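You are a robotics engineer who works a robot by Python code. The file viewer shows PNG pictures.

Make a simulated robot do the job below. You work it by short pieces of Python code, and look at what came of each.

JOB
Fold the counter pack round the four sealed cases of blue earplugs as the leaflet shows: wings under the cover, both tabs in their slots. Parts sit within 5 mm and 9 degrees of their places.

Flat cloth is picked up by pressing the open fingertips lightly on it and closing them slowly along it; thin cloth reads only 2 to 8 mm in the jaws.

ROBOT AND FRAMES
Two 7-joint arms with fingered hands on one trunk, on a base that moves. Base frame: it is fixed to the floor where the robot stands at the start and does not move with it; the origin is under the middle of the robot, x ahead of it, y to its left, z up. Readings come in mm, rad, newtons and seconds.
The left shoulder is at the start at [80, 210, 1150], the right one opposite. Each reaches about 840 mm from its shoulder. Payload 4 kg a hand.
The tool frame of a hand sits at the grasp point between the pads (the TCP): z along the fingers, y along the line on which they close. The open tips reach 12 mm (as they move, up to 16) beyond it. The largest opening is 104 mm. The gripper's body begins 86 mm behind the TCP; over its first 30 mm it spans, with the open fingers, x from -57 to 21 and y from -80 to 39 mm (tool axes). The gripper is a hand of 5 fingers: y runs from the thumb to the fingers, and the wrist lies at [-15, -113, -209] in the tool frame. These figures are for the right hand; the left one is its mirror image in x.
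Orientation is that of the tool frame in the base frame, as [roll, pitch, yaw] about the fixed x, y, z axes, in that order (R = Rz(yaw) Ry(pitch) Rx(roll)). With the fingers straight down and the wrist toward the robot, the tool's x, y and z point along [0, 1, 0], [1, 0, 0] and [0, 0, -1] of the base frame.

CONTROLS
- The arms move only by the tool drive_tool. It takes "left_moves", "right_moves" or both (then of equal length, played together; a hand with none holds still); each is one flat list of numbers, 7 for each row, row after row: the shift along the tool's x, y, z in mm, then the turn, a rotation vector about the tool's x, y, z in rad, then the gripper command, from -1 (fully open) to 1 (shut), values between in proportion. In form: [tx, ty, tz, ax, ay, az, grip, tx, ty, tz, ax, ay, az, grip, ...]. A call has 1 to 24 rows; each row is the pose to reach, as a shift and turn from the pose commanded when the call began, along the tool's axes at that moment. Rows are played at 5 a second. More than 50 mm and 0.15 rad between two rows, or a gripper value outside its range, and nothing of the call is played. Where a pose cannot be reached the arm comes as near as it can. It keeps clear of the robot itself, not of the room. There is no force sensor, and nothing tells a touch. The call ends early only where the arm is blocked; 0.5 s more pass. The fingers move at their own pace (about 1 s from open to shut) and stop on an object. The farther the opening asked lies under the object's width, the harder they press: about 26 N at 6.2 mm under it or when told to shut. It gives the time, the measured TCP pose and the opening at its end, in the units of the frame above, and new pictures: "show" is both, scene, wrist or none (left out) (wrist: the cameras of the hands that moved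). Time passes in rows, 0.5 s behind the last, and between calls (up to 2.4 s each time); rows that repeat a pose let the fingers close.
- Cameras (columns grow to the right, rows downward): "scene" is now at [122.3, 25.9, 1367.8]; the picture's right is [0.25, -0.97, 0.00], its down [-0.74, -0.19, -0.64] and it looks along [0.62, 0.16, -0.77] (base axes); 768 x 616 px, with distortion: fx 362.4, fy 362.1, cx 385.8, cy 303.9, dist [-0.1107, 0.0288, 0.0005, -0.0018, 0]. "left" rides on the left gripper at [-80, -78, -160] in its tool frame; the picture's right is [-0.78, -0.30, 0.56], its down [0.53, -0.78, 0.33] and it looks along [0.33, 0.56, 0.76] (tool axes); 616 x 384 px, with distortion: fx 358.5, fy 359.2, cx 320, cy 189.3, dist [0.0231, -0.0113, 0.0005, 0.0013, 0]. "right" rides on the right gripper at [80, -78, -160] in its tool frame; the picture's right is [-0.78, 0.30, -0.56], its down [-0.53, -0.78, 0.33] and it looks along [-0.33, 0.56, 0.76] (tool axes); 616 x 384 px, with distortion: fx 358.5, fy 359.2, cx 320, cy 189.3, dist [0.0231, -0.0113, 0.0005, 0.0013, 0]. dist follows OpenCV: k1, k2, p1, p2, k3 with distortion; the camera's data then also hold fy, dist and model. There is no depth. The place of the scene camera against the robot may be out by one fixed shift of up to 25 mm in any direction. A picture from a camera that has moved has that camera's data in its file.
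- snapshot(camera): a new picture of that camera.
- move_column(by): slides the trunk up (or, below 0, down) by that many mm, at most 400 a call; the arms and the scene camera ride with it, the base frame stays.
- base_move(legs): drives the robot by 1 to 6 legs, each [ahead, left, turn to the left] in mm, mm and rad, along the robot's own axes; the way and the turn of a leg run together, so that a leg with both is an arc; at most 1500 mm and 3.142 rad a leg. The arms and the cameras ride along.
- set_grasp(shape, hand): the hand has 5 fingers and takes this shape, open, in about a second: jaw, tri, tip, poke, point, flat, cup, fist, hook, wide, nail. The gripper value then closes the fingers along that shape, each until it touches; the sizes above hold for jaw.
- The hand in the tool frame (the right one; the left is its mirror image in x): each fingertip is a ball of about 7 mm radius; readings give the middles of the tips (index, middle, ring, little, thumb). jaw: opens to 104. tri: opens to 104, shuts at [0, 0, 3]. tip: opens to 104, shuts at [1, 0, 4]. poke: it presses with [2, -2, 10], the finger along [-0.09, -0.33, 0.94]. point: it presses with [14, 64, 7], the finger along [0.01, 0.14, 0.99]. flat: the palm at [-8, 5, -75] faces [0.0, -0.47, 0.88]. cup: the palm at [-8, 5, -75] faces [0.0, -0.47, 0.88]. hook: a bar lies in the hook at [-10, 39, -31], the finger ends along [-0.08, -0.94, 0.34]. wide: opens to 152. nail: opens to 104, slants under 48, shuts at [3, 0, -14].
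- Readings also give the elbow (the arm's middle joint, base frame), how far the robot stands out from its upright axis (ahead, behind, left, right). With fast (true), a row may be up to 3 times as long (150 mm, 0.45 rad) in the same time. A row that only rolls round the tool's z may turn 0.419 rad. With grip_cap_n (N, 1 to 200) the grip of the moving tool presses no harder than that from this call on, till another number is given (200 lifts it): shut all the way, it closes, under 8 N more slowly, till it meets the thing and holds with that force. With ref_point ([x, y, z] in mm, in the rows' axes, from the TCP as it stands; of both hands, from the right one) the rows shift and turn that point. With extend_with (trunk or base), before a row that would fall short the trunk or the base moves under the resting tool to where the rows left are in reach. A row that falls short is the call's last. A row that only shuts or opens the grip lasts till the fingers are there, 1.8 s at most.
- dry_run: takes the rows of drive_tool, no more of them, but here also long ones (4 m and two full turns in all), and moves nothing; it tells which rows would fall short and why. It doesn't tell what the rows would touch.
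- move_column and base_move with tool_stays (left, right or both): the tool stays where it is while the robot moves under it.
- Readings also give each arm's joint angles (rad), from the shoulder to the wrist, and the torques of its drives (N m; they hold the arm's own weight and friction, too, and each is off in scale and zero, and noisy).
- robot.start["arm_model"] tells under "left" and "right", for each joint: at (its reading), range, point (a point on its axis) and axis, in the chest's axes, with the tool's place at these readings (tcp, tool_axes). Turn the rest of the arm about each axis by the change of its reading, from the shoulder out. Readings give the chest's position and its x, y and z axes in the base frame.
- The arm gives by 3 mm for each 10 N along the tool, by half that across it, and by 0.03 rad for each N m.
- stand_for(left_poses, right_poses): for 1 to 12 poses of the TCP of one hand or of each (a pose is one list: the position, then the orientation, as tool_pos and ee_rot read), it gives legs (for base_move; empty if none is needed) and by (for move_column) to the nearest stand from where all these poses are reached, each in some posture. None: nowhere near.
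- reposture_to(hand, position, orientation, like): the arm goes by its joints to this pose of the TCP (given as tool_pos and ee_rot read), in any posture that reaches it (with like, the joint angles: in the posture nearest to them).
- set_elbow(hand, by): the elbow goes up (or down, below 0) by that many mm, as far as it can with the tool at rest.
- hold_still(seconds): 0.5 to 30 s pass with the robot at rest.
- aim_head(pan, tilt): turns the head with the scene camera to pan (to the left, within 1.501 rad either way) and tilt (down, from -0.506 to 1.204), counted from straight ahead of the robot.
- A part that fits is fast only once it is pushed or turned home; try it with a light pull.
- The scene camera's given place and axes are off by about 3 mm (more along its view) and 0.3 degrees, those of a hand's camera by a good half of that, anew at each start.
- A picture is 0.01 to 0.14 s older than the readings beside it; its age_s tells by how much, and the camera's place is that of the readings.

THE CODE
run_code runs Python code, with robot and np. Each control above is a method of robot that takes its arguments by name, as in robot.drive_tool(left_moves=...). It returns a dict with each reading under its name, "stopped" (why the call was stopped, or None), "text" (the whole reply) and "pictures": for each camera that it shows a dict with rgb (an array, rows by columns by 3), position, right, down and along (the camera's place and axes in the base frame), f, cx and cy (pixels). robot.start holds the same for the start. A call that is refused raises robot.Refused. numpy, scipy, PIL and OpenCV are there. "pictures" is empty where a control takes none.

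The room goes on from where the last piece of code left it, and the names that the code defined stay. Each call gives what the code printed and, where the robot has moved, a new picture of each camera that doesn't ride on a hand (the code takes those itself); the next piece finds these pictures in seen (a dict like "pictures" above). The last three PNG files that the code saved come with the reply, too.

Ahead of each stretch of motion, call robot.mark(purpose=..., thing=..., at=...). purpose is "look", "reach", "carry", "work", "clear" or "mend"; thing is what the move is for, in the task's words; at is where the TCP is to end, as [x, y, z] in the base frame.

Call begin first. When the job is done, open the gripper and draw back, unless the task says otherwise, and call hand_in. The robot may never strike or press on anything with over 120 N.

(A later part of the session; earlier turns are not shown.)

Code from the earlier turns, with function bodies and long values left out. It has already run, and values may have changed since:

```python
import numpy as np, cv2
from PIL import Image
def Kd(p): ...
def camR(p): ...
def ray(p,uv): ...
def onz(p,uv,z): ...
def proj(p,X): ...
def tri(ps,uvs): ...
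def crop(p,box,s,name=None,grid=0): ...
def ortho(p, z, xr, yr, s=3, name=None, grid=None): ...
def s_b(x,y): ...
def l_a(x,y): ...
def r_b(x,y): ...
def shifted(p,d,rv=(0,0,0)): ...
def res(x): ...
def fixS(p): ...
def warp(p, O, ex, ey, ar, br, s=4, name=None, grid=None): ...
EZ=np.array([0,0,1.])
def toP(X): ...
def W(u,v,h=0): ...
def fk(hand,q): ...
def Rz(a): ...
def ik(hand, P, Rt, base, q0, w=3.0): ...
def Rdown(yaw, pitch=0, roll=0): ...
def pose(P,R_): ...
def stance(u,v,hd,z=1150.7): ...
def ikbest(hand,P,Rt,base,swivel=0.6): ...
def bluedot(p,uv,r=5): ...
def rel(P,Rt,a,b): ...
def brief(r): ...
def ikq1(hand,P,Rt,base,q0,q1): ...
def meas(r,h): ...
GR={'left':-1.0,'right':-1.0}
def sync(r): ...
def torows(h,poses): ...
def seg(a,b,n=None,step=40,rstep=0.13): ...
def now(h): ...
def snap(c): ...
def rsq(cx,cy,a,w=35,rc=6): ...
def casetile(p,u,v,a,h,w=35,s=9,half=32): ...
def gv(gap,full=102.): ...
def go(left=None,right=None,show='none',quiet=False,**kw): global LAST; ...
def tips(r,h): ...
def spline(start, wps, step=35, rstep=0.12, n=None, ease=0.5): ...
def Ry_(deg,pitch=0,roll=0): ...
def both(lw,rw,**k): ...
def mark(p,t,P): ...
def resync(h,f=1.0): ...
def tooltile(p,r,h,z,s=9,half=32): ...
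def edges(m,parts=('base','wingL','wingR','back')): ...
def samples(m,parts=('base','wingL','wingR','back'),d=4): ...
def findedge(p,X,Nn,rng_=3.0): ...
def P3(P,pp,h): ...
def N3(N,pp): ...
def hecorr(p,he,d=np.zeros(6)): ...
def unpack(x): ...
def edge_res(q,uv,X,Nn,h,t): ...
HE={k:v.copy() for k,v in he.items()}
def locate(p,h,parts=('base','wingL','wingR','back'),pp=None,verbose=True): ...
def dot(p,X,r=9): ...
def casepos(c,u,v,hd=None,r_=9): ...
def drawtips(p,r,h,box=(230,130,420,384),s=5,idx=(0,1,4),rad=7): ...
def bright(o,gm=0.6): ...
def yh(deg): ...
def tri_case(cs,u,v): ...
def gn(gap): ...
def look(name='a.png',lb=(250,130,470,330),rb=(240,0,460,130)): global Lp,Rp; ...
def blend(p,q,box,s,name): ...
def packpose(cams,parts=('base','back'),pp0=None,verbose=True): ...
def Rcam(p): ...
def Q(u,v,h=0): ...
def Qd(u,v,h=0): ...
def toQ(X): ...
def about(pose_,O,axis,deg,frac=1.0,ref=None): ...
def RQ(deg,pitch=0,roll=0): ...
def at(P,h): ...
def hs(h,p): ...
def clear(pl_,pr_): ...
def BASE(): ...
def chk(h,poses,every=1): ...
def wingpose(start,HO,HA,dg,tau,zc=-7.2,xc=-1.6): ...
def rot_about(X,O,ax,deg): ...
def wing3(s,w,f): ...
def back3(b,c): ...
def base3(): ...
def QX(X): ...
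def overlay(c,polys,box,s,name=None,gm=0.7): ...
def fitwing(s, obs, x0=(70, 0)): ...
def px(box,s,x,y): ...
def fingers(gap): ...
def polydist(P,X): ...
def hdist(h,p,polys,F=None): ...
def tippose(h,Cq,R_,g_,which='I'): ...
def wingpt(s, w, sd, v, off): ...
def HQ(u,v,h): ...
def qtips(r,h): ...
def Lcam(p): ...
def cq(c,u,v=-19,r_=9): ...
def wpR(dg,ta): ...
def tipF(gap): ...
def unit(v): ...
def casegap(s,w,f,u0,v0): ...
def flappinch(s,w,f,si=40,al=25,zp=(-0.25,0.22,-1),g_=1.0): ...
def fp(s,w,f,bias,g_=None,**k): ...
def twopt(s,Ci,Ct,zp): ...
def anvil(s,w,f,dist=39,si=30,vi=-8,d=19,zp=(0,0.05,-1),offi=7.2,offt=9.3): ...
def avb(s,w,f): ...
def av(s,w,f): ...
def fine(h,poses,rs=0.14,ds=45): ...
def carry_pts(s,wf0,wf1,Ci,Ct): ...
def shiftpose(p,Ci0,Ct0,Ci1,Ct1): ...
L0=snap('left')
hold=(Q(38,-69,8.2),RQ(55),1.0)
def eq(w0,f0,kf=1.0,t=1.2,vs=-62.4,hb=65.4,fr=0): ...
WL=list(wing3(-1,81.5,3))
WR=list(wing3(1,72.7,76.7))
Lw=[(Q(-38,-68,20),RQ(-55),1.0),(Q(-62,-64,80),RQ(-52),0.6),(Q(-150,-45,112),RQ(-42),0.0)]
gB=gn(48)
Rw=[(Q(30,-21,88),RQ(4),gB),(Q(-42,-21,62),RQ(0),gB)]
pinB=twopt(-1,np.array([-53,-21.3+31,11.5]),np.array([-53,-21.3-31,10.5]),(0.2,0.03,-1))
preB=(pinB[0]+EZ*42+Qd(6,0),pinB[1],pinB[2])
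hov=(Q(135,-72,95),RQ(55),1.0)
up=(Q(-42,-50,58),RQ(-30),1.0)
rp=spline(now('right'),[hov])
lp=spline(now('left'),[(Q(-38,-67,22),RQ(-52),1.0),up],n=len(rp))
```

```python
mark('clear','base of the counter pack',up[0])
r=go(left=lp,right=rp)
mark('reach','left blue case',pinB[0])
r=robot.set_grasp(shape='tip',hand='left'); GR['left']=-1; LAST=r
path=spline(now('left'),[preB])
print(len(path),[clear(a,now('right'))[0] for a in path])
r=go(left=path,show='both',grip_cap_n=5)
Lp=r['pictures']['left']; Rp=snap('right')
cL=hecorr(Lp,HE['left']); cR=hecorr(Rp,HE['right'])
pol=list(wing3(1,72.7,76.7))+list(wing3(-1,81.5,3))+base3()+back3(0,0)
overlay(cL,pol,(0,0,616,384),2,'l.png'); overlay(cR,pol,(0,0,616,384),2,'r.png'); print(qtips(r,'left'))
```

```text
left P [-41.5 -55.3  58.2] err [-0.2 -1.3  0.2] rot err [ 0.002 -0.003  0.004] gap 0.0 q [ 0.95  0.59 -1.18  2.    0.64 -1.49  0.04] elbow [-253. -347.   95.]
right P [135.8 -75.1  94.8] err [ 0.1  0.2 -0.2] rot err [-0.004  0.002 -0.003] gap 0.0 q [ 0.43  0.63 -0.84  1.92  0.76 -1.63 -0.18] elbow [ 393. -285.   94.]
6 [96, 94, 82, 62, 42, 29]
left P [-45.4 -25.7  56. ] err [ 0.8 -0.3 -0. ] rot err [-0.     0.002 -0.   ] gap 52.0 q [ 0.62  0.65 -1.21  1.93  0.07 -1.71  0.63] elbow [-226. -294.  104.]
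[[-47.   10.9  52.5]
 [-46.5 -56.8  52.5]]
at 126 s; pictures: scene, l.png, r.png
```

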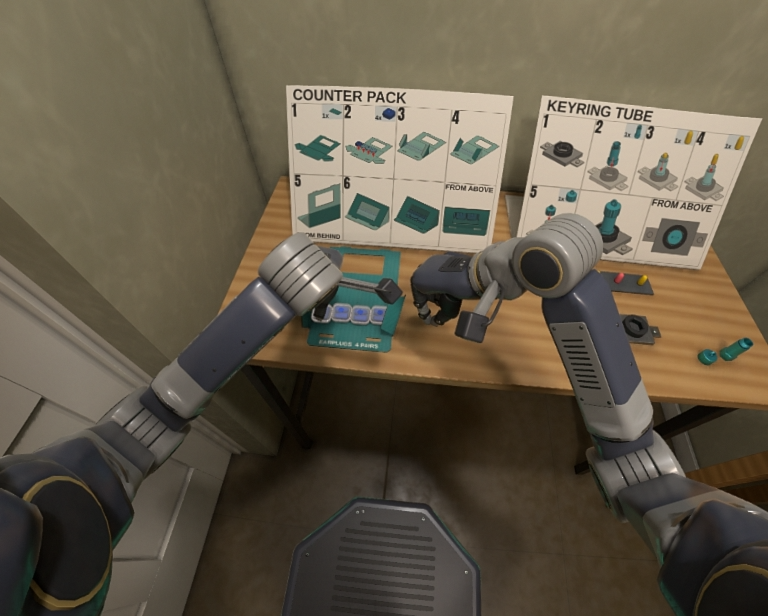

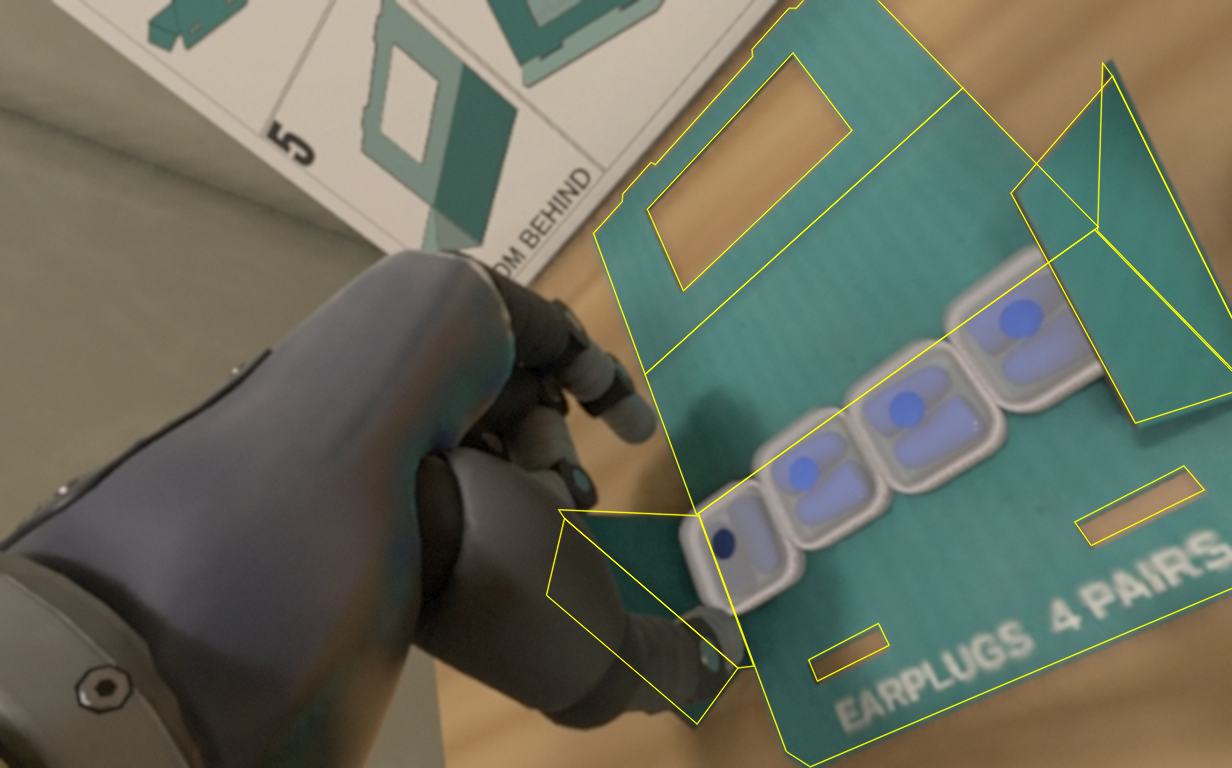

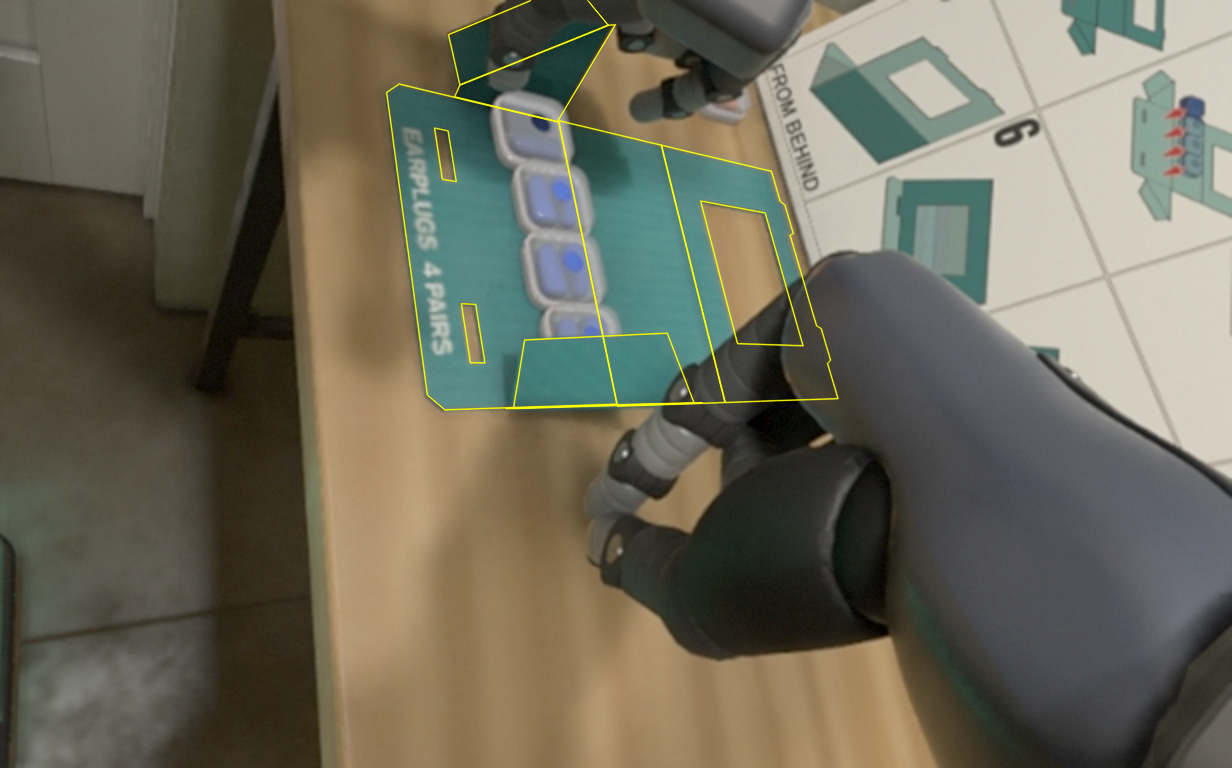

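```python
cL=locate(Lp,'left',parts=('base','back')); cR=locate(Rp,'right',parts=('base','back'))
print([cq(cL,u,v) for u,v in ((-56,-21),(-21,-18),(14,-18),(49,-16))])
print([cq(cR,u,v) for u,v in ((-56,-21),(-21,-18),(14,-18))])
a=warp(cL,Q(0,0,17.5),Qd(1,0),Qd(0,1),(-90,90),(-50,15),6,grid=10); b=warp(cR,Q(0,0,17.5),Qd(1,0),Qd(0,1),(-90,90),(-50,15),6,grid=10)
Image.fromarray(bright(np.vstack([a,b]),0.7)).save('w.png')
cRhov=cR
```

```text
locate n 151 d [-0.3  1.3 -0.5] [-1.   0.2 -1.8] rms 0.24
locate n 130 d [-0.3  0.6  0.9] [-1.8  0.4  1.6] rms 0.37
[array([-56.1, -21.1]), array([-21. , -16.7]), array([ 14.2, -18.3]), array([ 49.3, -15.6])]
[array([-55.9, -21.3]), array([-21.2, -16.9]), array([ 14. , -18.5])]
at 126 s; pictures: w.png
```

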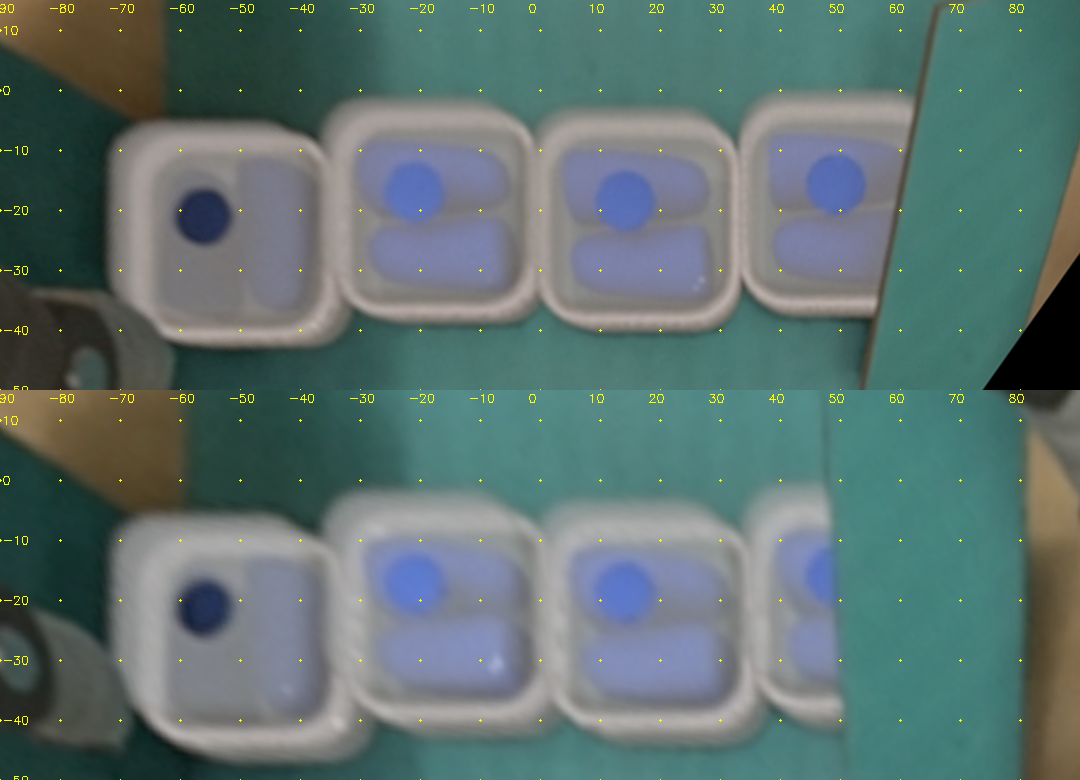

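```python
Sp=seen['scene'] if 'scene' in seen else snap('scene')
crop(Sp,(335,100,505,245),8,'s.png')
crop(Rp,(480,0,616,140),7,'r.png')
crop(L0,(0,0,170,220),5,'l.png')
import os; print(sorted(f for f in os.listdir('.') if f.endswith('.png')))
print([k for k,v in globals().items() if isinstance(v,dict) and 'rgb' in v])
```

```text
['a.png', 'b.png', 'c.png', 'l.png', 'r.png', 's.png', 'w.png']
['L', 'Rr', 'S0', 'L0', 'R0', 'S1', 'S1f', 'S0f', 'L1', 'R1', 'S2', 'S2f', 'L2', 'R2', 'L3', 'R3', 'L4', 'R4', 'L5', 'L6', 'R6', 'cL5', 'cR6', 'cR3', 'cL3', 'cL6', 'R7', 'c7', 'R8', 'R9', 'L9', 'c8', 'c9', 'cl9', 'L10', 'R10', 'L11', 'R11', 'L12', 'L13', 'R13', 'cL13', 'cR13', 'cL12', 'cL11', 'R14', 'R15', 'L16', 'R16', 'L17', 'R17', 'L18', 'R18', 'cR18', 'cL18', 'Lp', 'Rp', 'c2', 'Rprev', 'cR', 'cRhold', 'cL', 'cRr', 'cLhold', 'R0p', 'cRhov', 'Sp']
at 126 s; pictures: s.png, r.png, l.png
```

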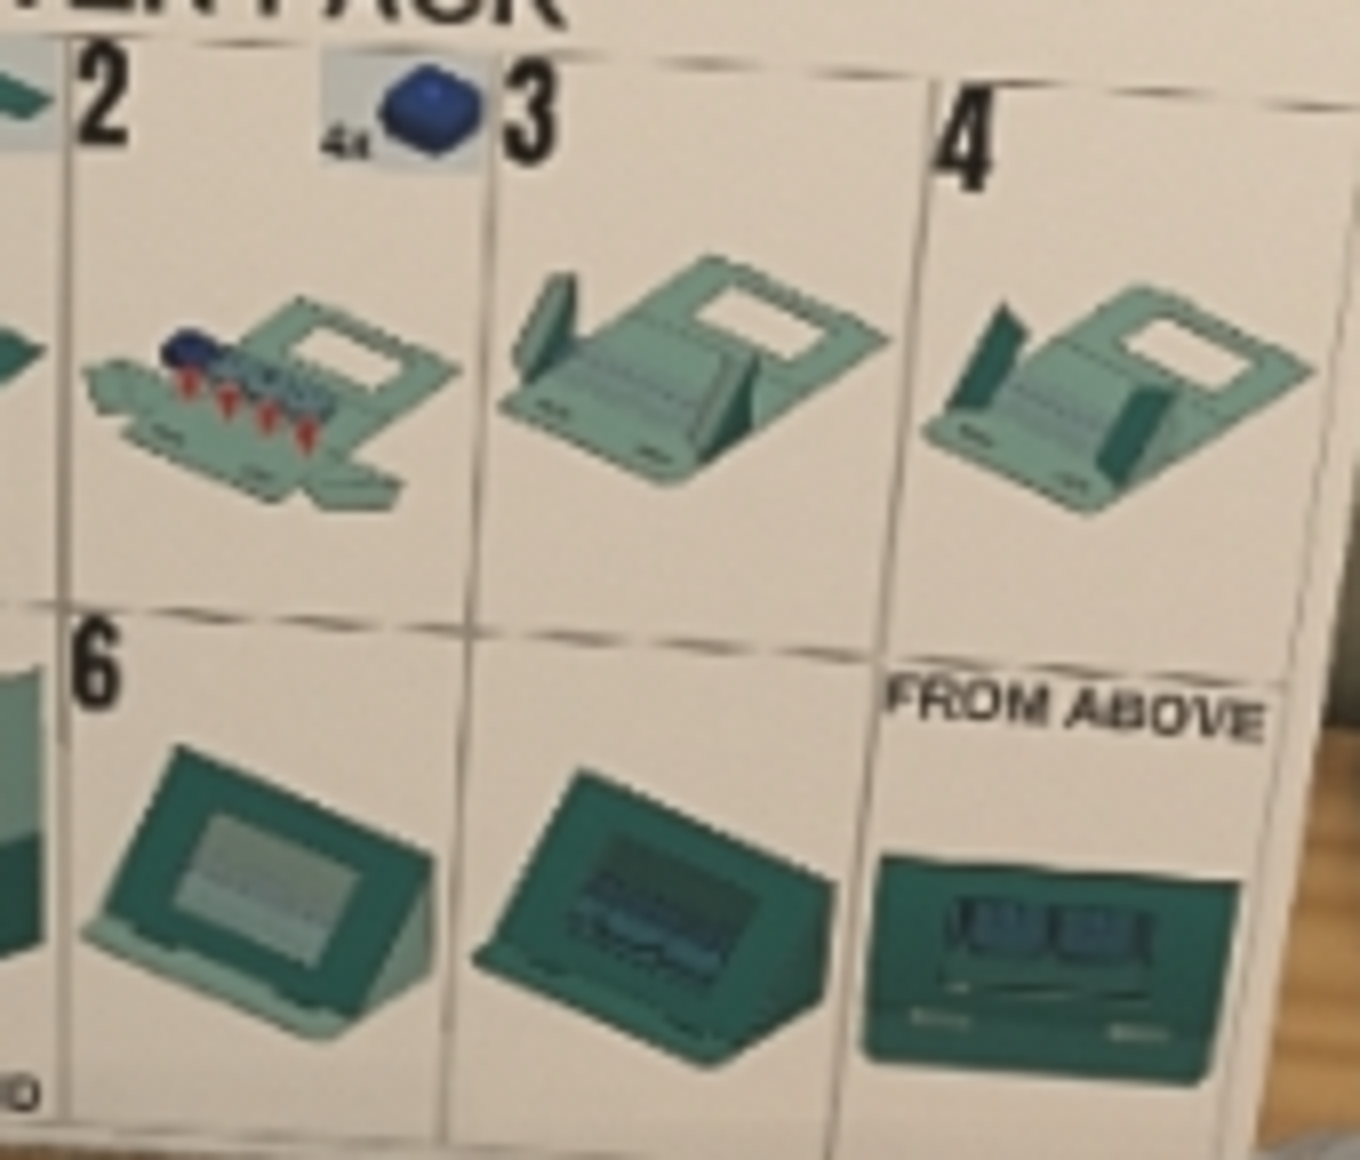

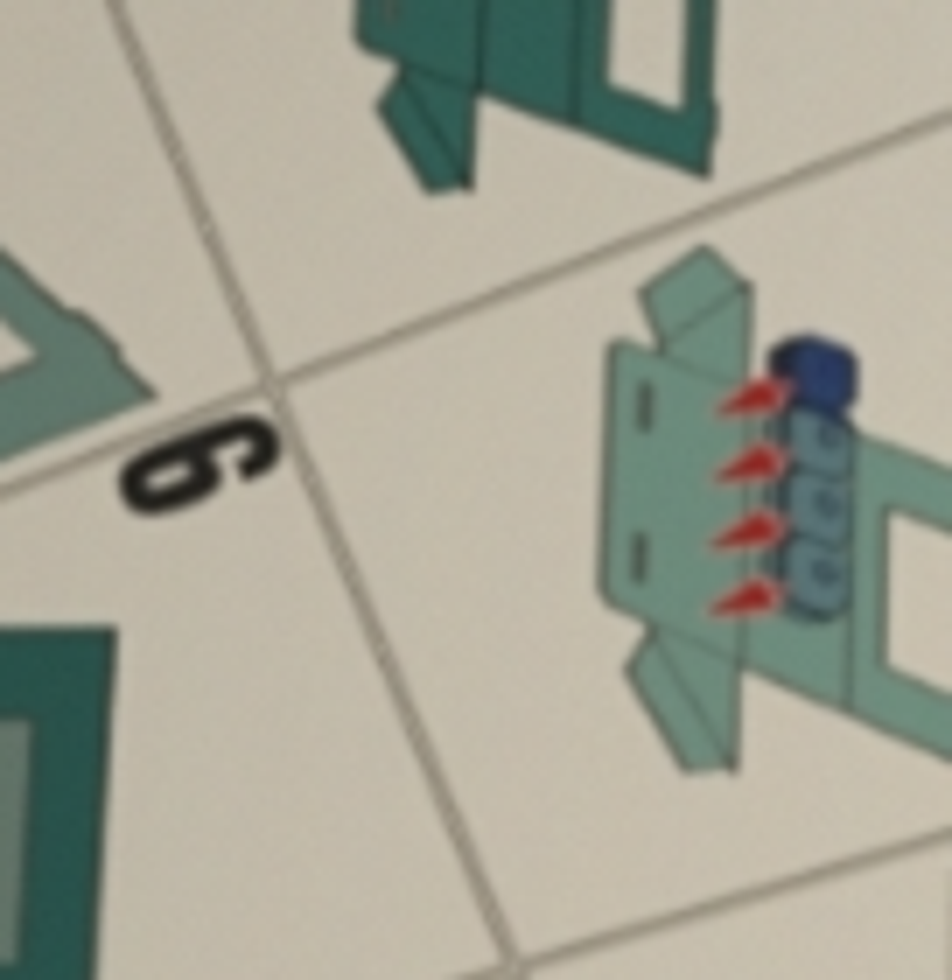

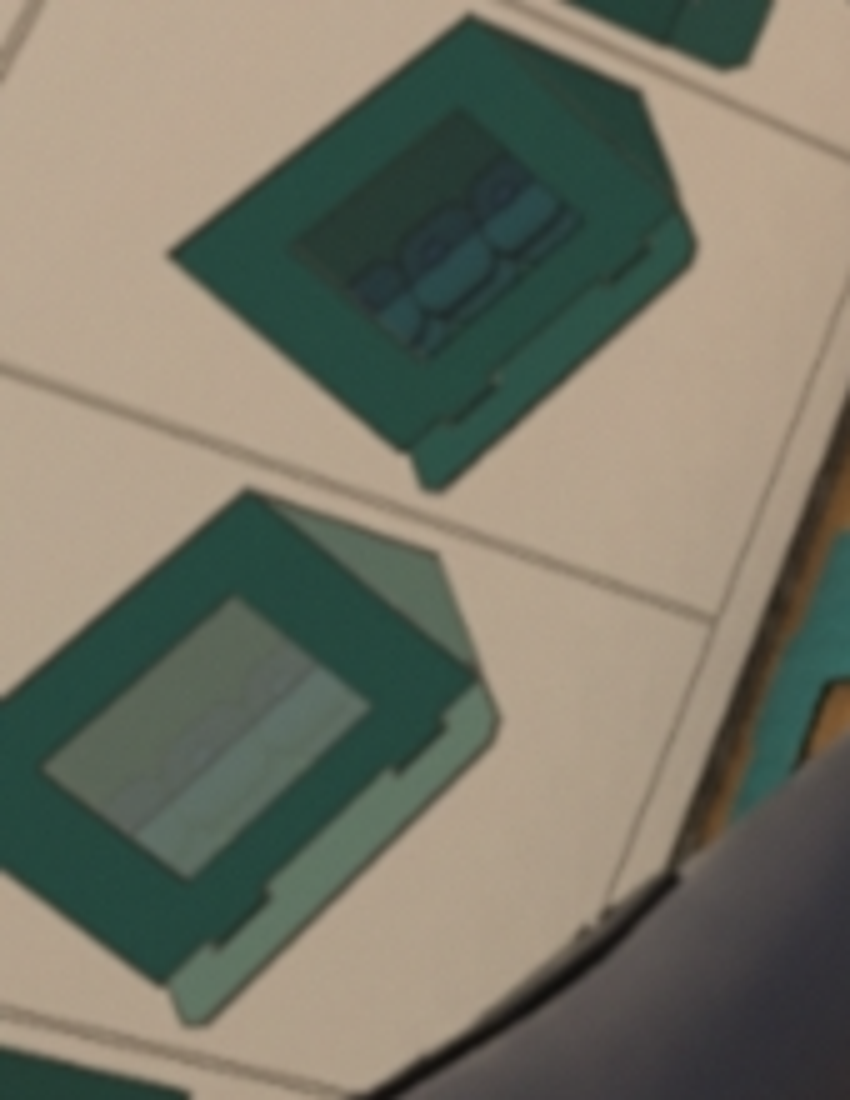

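```python
pinB=twopt(-1,np.array([-55,-21.0+29,11.0]),np.array([-55,-21.0-29,10.0]),(0.2,0.03,-1))
mark('reach','left blue case',pinB[0])
path=spline(now('left'),[pinB],step=14)
r=go(left=path+[(pinB[0],pinB[1],gn(24))],grip_cap_n=8,show='wrist'); print(qtips(r,'left'))
Rp=snap('right'); cR=dict(cRhov); cR['rgb']=Rp['rgb']
Lp=r['pictures']['left']; cL=locate(Lp,'left',parts=('base','back'))
print([cq(cL,u,v) for u,v in ((-56,-21),(-21,-18),(14,-18))])
overlay(cL,base3(),(200,100,616,384),3,'l.png'); overlay(cR,base3(),(180,0,420,220),4,'r.png')
```

```text
left P [-54.  -26.9  14.7] err [ 0.2 -1.7  1.2] rot err [-0.002  0.002  0.001] gap 29.8 q [ 0.74  0.55 -1.32  1.89  0.   -1.57  0.61] elbow [-228. -329.   89.]
[[-55.3  -0.7  11.3]
 [-55.3 -45.8  11.5]]
locate n 110 d [ 0.1 -0.4  0.6] [-0.3  1.4  0.4] rms 0.28
[array([-57. , -21.4]), array([-20.9, -16.8]), array([ 14.2, -18.4])]
at 129 s; pictures: scene, l.png, r.png
```

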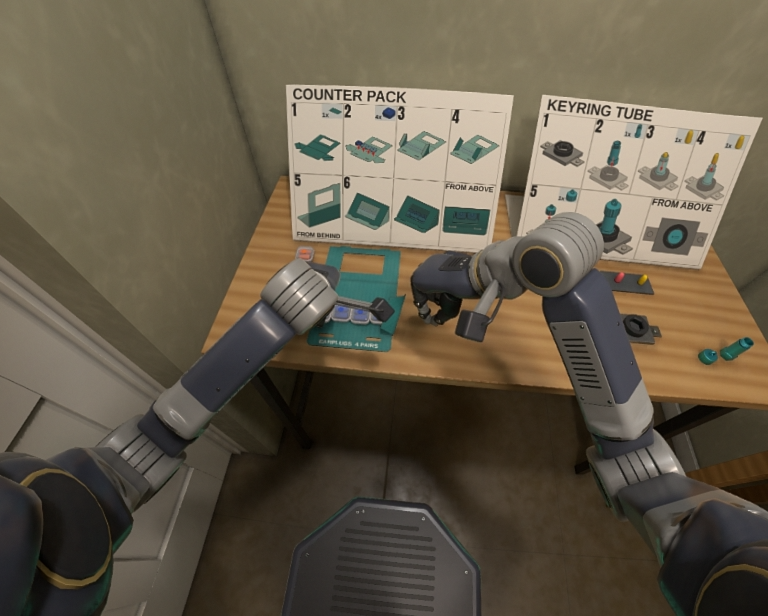

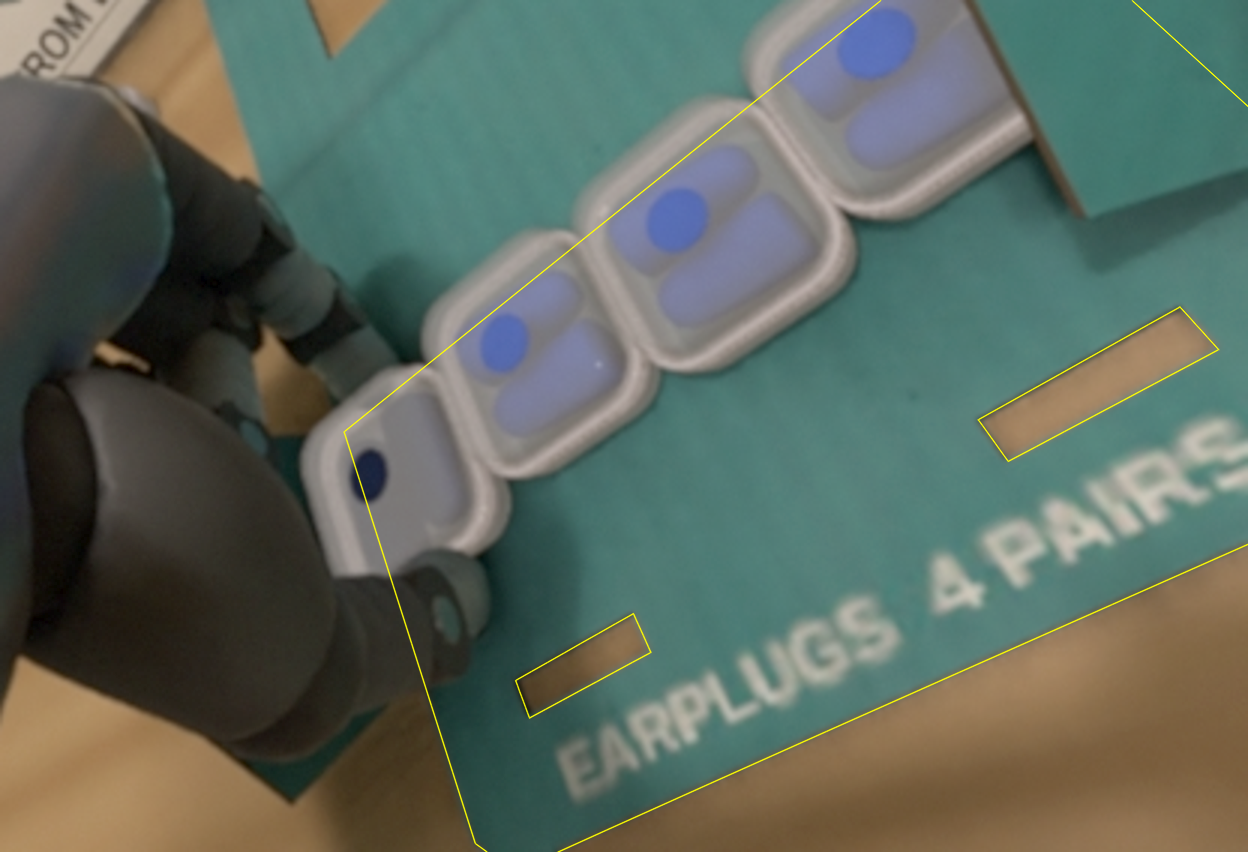

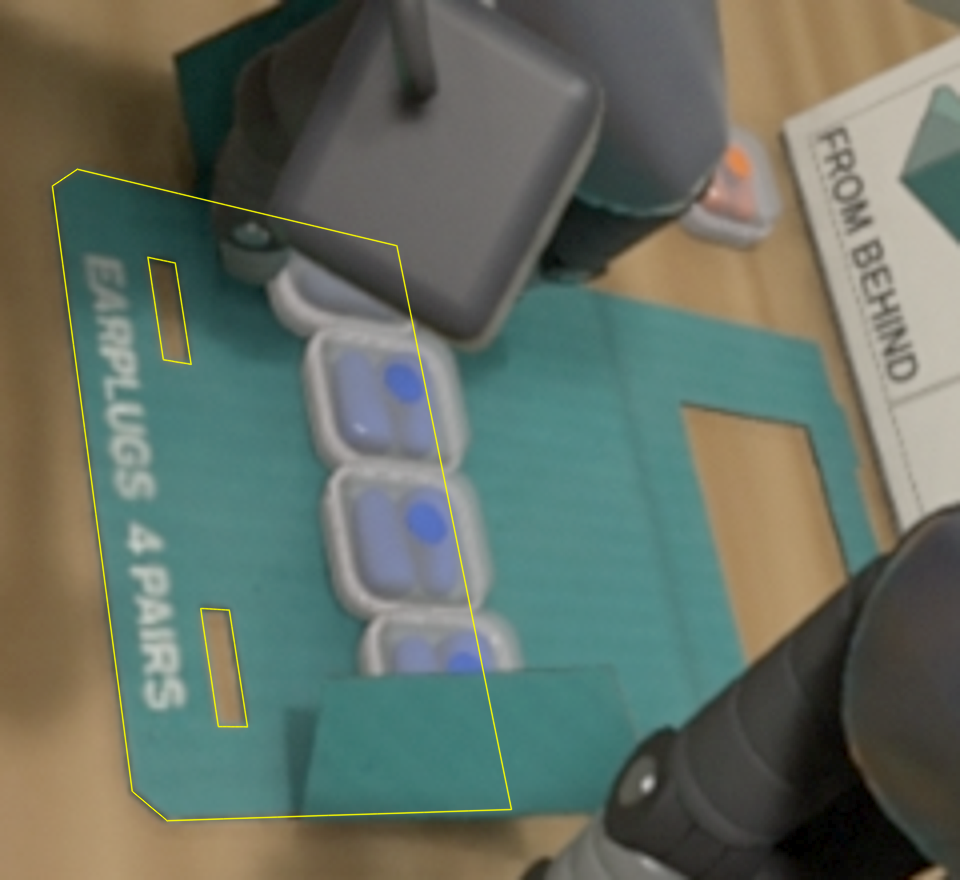

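```python
P0,R0_,g0=now('left')
e=P0+Qd(3.5,3.0)
mark('carry','left blue case',e)
r=go(left=[(P0+Qd(0.4,2.2),R0_,g0),(P0+Qd(2,3),R0_,g0),(e,R0_,g0)],show='wrist'); print(qtips(r,'left'))
Lp=r['pictures']['left']; cL=locate(Lp,'left',parts=('base','back'))
print([cq(cL,u,v) for u,v in ((-53,-18),(-18,-17),(17,-18),(52,-16))])
Rp=snap('right'); cR=dict(cRhov); cR['rgb']=Rp['rgb']; packpose([cR])
overlay(cL,base3(),(200,60,616,384),3,'l.png');
```

```text
left P [-52.5 -22.7  14.3] err [-1.8 -0.5  0.8] rot err [-0.002  0.002  0.001] gap 29.7 q [ 0.72  0.56 -1.31  1.87  0.   -1.57  0.62] elbow [-228. -324.   94.]
[[-53.8   3.5  10.9]
 [-53.8 -41.6  11.1]]
locate n 109 d [-0.7 -0.3  0.3] [ 0.4  1.2 -0.3] rms 0.22
[array([-54.8, -18.1]), array([-19.8, -16.8]), array([ 15.3, -18.2]), array([ 50.5, -15.4])]
pack [ 0.6 -3.8] 0.23 [105] 0.37
at 130 s; pictures: scene, l.png
```

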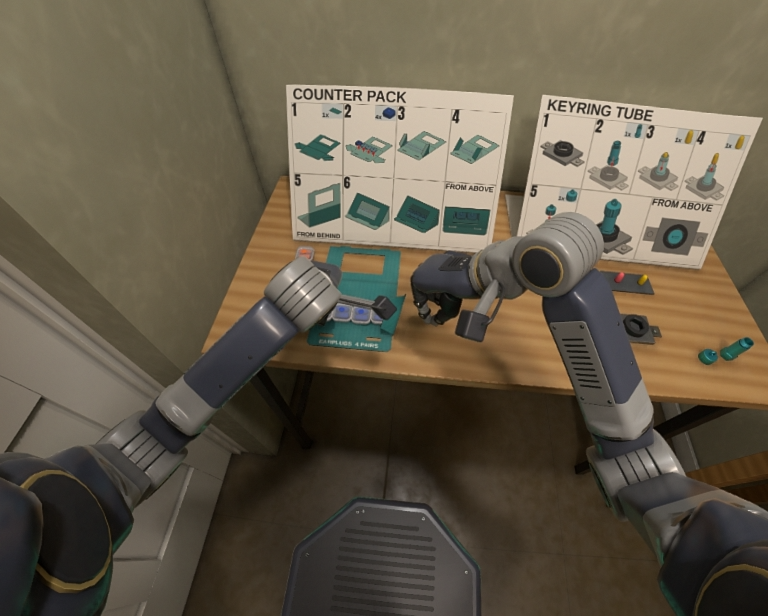

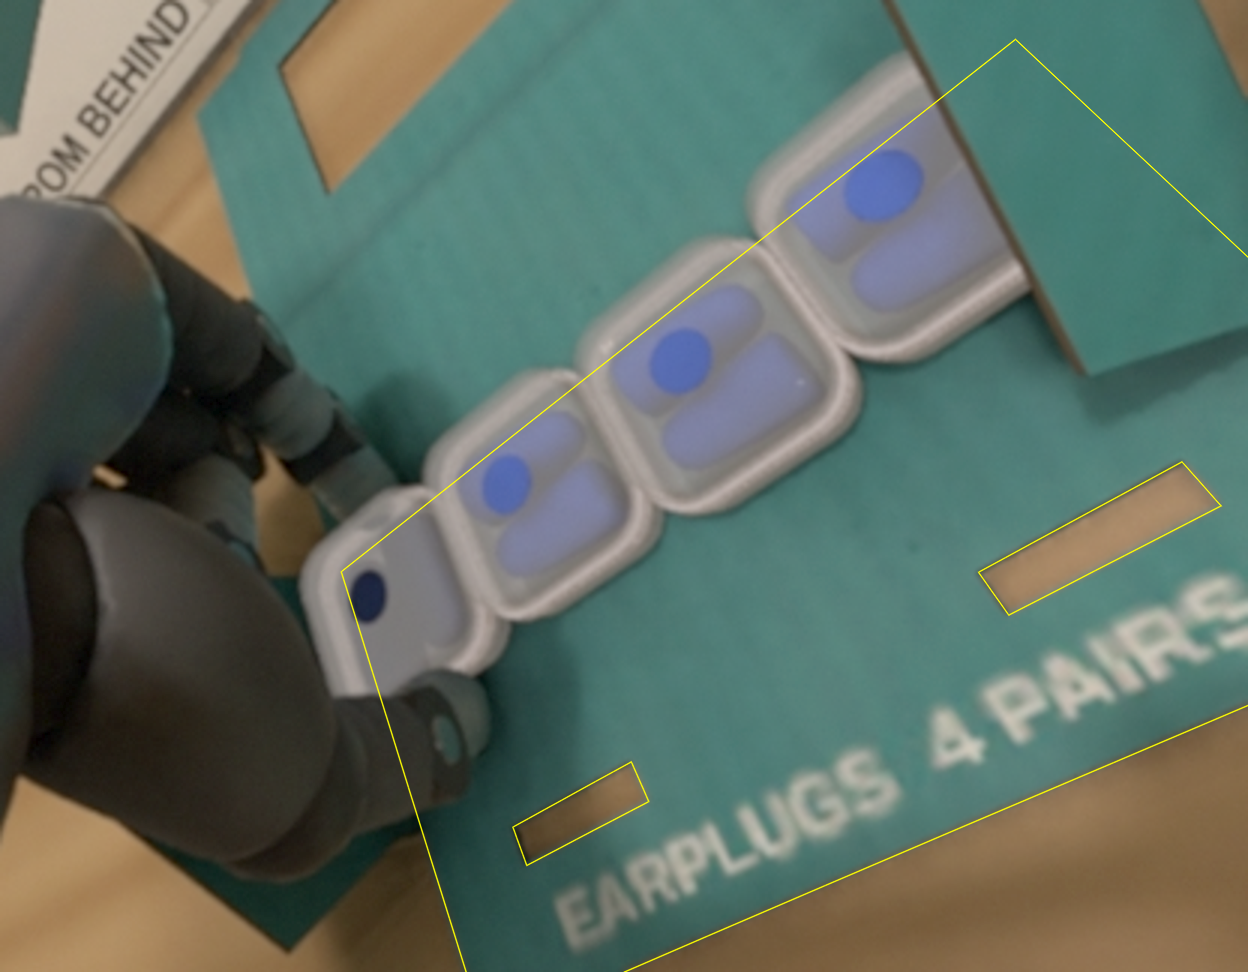

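```python
P0,R0_,g0=now('left')
e=P0+Qd(2.2,-0.3)
mark('carry','left blue case',e)
r=go(left=[(e,R0_,g0)],show='wrist'); print(qtips(r,'left'))
Lp=r['pictures']['left']; cL=locate(Lp,'left',parts=('base','back'))
print([cq(cL,u,v) for u,v in ((-53,-18),(-18,-17),(17,-18),(52,-16))])
Rp=snap('right'); cR=dict(cRhov); cR['rgb']=Rp['rgb']; packpose([cR])
```

```text
left P [-48.9 -24.4  14.6] err [-0.4 -1.9  1.1] rot err [-0.002  0.002  0.001] gap 29.7 q [ 0.7   0.56 -1.31  1.87  0.   -1.58  0.62] elbow [-222. -322.   91.]
[[-50.2   1.8  11.2]
 [-50.2 -43.3  11.4]]
locate n 111 d [0.7 0.2 0.4] [-0.7  1.6 -0.7] rms 0.32
[array([-51.9, -18.2]), array([-16.8, -16.9]), array([ 18.3, -18.1]), array([ 53.4, -15.4])]
pack [ 0.6 -3.8] 0.21 [115] 0.38
at 130 s; pictures: scene
```

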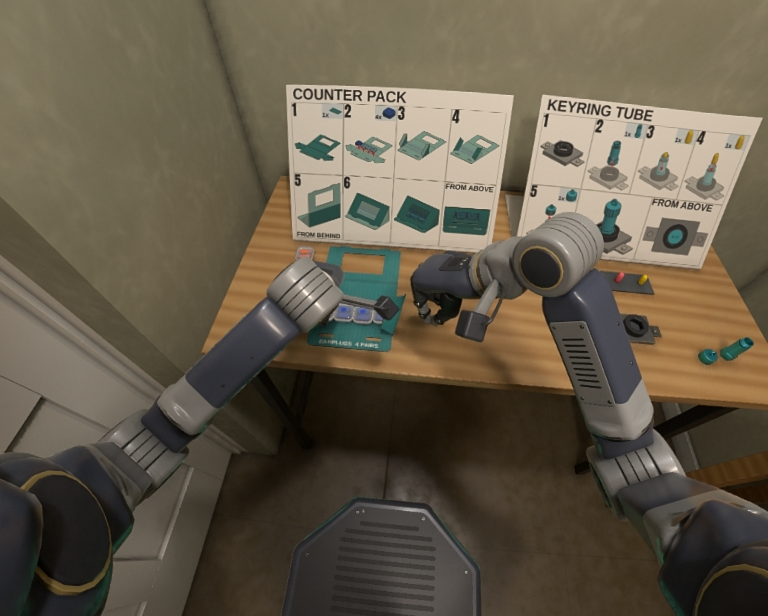

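```python
BIL=Qd(0,1.2,-1.2)
seqL=[(81.5,3),(81,14),(80,26),(79,38),(77.5,50),(76,62),(75,74),(73.5,85),(72,95),(71,103),(70,108),(70,110)]
def avL(w,f): p=av(-1,w,f)[0]; return (p[0]+BIL,p[1],p[2])
p0,al,Ci,Ct=av(-1,81.5,3); print(al,Ci.round(1),Ct.round(1))
zp=(0,0.05,-1)
a3=twopt(-1,Ci+[5,1,2],Ct+[-5,-2,2],zp)
a2=twopt(-1,Ci+[7,2,24],Ct+[-7,-3,22],zp)
a1=twopt(-1,Ci+[10,6,50],Ct+[4,-8,40],zp)
P0,R0_,g0=now('left'); Pb=P0+Qd(-2.2,0)
a0=(Pb+Qd(2,0,40),R0_,gn(46))
lp=spline((Pb,R0_,gn(46)),[a0,a1,a2,a3],step=20)
rp=[now('right')]*4+spline(now('right'),[(Q(70,-74,70),RQ(55),1.0),(Q(42,-70,35),RQ(55),1.0)],n=len(lp)-4)
for a,b in zip(lp,rp):
    g_=(1-a[2])*52; print(toQ(a[0]).round(),round(g_),toQ(b[0]).round(),clear(a,b),hdist('left',a,WL,tipF(g_)),min(hdist('right',b,WR,tipF(0)).values()))
chk('left',lp,3)
for wf in seqL:
    p=avL(*wf); q,e,pts=ik('left',p[0],p[1],BASE(),np.array(LAST['left_joint angles']),1.0); print(wf,toQ(p[0]).round(1),q.round(2),round(e,1),clear(p,hold),casegap(-1,*wf,-54,-18.2))
```

```text
32.69300330877617 [-71.4  -6.   29.7] [-88.9 -39.9  46.2]
[-50. -18.  24.] 46 [135. -72.  95.] (24, (0, 9)) {'I': 22, 'T': 19, 'M': 23, 'R': 10, 'L': 15, 'B': 27} 76
[-49. -18.  37.] 46 [135. -72.  95.] (25, (0, 6)) {'I': 25, 'T': 21, 'M': 25, 'R': 17, 'L': 27, 'B': 38} 76
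[-49. -18.  50.] 46 [135. -72.  95.] (27, (0, 6)) {'I': 27, 'T': 22, 'M': 30, 'R': 26, 'L': 38, 'B': 49} 76
[-50. -19.  60.] 46 [135. -72.  95.] (33, (0, 6)) {'I': 27, 'T': 22, 'M': 35, 'R': 33, 'L': 47, 'B': 57} 76
[-54. -20.  69.] 45 [126. -73.  94.] (48, (0, 6)) {'I': 26, 'T': 20, 'M': 38, 'R': 40, 'L': 55, 'B': 63} 72
[-61. -22.  78.] 43 [114. -74.  91.] (69, (0, 6)) {'I': 25, 'T': 17, 'M': 41, 'R': 47, 'L': 62, 'B': 69} 65
[-68. -23.  84.] 41 [100. -74.  86.] (85, (0, 0)) {'I': 25, 'T': 17, 'M': 45, 'R': 52, 'L': 68, 'B': 73} 57
[-73. -24.  86.] 40 [ 86. -75.  80.] (91, (0, 0)) {'I': 24, 'T': 18, 'M': 46, 'R': 55, 'L': 71, 'B': 75} 48
[-76. -23.  82.] 40 [ 73. -74.  72.] (83, (9, 10)) {'I': 19, 'T': 16, 'M': 42, 'R': 53, 'L': 67, 'B': 71} 39
[-79. -23.  73.] 39 [ 62. -73.  63.] (70, (9, 10)) {'I': 13, 'T': 12, 'M': 35, 'R': 46, 'L': 58, 'B': 63} 31
[-80. -23.  64.] 39 [ 53. -72.  53.] (63, (9, 10)) {'I': 11, 'T': 9, 'M': 26, 'R': 37, 'L': 49, 'B': 55} 24
[-80. -23.  53.] 37 [ 46. -71.  43.] (58, (9, 10)) {'I': 8, 'T': 6, 'M': 17, 'R': 26, 'L': 39, 'B': 46} 19
[-80. -23.  43.] 35 [ 42. -70.  35.] (56, (9, 10)) {'I': 6, 'T': 5, 'M': 9, 'R': 17, 'L': 32, 'B': 37} 16
[-50. -18.  24.] z [-0.2   0.02 -0.98] q [ 0.71  0.57 -1.3   1.89  0.02 -1.6   0.62] e 0.0 elb [-226. -315.   94.] clear (24, (0, 9))
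[-50. -19.  60.] z [-0.19  0.01 -0.98] q [ 0.65  0.66 -1.21  1.94  0.11 -1.7   0.61] e 0.0 elb [-231. -291.  108.] clear (33, (0, 6))
[-68. -23.  84.] z [-0.08 -0.06 -1.  ] q [ 0.79  0.72 -1.04  1.93  0.57 -1.65  0.22] e 0.0 elb [-256. -298.  118.] clear (113, (0, 6))
[-79. -23.  73.] z [-0.16 -0.17 -0.97] q [ 0.76  0.83 -1.    1.75  0.82 -1.69 -0.1 ] e 0.0 elb [-267. -278.  139.] clear (126, (9, 10))
[-80. -23.  43.] z [-0.23 -0.25 -0.94] q [ 0.71  0.83 -1.05  1.65  0.78 -1.7  -0.09] e 0.0 elb [-261. -270.  140.] clear (105, (0, 9))
[-80. -23.  43.] z [-0.23 -0.25 -0.94] q [ 0.71  0.83 -1.05  1.65  0.78 -1.7  -0.09] e 0.0 elb [-261. -270.  140.] clear (105, (0, 9))
(81.5, 3) [-79.8 -20.6  39.5] [ 0.64  0.83 -1.01  1.6   0.72 -1.76  0.06] 0.0 (59, (0, 4)) (np.float64(18.8), np.float64(30.9))
(81, 14) [-78.4 -21.1  39.9] [ 0.63  0.83 -0.99  1.58  0.71 -1.78  0.16] 0.0 (59, (0, 4)) (np.float64(18.8), np.float64(31.2))
(80, 26) [-77.  -22.   39.6] [ 0.64  0.81 -0.98  1.61  0.68 -1.78  0.27] 0.0 (61, (0, 4)) (np.float64(18.8), np.float64(30.8))
(79, 38) [-75.6 -22.   39.5] [ 0.64  0.79 -0.96  1.61  0.65 -1.79  0.37] 0.0 (61, (7, 9)) (np.float64(18.9), np.float64(29.7))
(77.5, 50) [-74.5 -21.8  39.2] [ 0.64  0.77 -0.95  1.63  0.62 -1.79  0.47] 0.0 (58, (8, 9)) (np.float64(18.9), np.float64(28.2))
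(76, 62) [-73.5 -21.7  38.4] [ 0.66  0.73 -0.95  1.68  0.57 -1.78  0.56] 0.0 (54, (8, 9)) (np.float64(18.8), np.float64(26.1))
(75, 74) [-72.2 -21.6  37.1] [ 0.69  0.67 -0.97  1.75  0.48 -1.75  0.66] 0.0 (49, (8, 9)) (np.float64(17.7), np.float64(23.4))
(73.5, 85) [-71.5 -21.5  35.8] [ 0.72  0.61 -1.01  1.82  0.38 -1.72  0.74] 0.0 (45, (8, 9)) (np.float64(13.4), np.float64(20.7))
(72, 95) [-71.1 -21.2  34.5] [ 0.75  0.55 -1.05  1.87  0.26 -1.68  0.8 ] 0.0 (42, (8, 9)) (np.float64(9.2), np.float64(18.1))
(71, 103) [-70.8 -20.9  33.3] [ 0.77  0.5  -1.09  1.92  0.15 -1.64  0.85] 0.0 (39, (8, 9)) (np.float64(5.8), np.float64(15.8))
(70, 108) [-70.8 -20.7  32.6] [ 0.79  0.46 -1.12  1.94  0.08 -1.62  0.87] 0.0 (34, (0, 4)) (np.float64(3.7), np.float64(14.5))
(70, 110) [-70.6 -20.7  32.2] [ 0.8   0.44 -1.14  1.95  0.04 -1.6   0.88] 0.0 (30, (0, 4)) (np.float64(2.7), np.float64(13.8))
at 130 s; pictures: none, as the robot has not moved
```

```python
mark('clear','left blue case',a0[0])
r=go(left=[(Pb,R0_,g0),(Pb,R0_,gn(46))],quiet=True)
mark('reach','left flap',a3[0])
lp=spline(now('left'),[a0,a1,a2,a3],step=20)
hold=(Q(38,-70,8.2),RQ(55),1.0)
rp=[now('right')]*2+spline(now('right'),[(Q(70,-74,66),RQ(55),1.0),(Q(40,-70.5,26),RQ(55),1.0),hold],n=len(lp)-2,ease=0.8)
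print(min(clear(a,b)[0] for a,b in zip(lp,rp)),min(min(hdist('right',b,WR,tipF(0)).values()) for b in rp),[round(toQ(b[0])[2]) for b in rp])
r=go(left=lp,right=rp,grip_cap_n=10,show='wrist'); print(qtips(r,'left'),qtips(r,'right'))
Lp=r['pictures']['left']; Rp=r['pictures']['right']
cL=locate(Lp,'left',parts=('base','back')); cRhold=locate(Rp,'right',parts=('base','back'))
def Rcam(p): q=dict(cRhold); q['rgb']=p['rgb']; return q
print([cq(cL,u,v) for u,v in ((-53,-18),(-18,-17),(17,-18))])
pol=WL+base3()
overlay(cL,pol,(0,0,616,384),2,'l.png'); overlay(cRhold,pol,(0,0,616,384),2,'r.png');
```

```text
23 10 [95, 95, 94, 91, 87, 80, 72, 62, 49, 35, 23, 14, 8]
left P [-79.5 -27.4  43.1] err [-0.3 -0.6  0.3] rot err [0.001 0.001 0.003] gap 36.8 q [ 0.71  0.86 -1.07  1.64  0.81 -1.68 -0.08] elbow [-268. -270.  146.]
right P [ 38.8 -72.4  12.3] err [0.1 1.3 4.1] rot err [-0.01  -0.001  0.   ] gap 0.0 q [ 0.21  0.55 -0.97  1.69  0.53 -1.32 -0.07] elbow [ 359. -290.   86.]
[[-66.9  -6.5  31.5]
 [-94.6 -42.5  48.8]] [[ 33.2 -70.9   8. ]
 [ 42.4 -72.1  10. ]]
locate n 91 d [-0.6  0.7  0.7] [-0.2 -0.6 -0.1] rms 0.23
locate n 73 d [-0.8  0.6 -0.4] [-1.4  1.2 -0.7] rms 0.29
[array([-53.2, -18.1]), array([-16.6, -16.9]), array([ 18.5, -18.2])]
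at 135 s; pictures: scene, l.png, r.png
```

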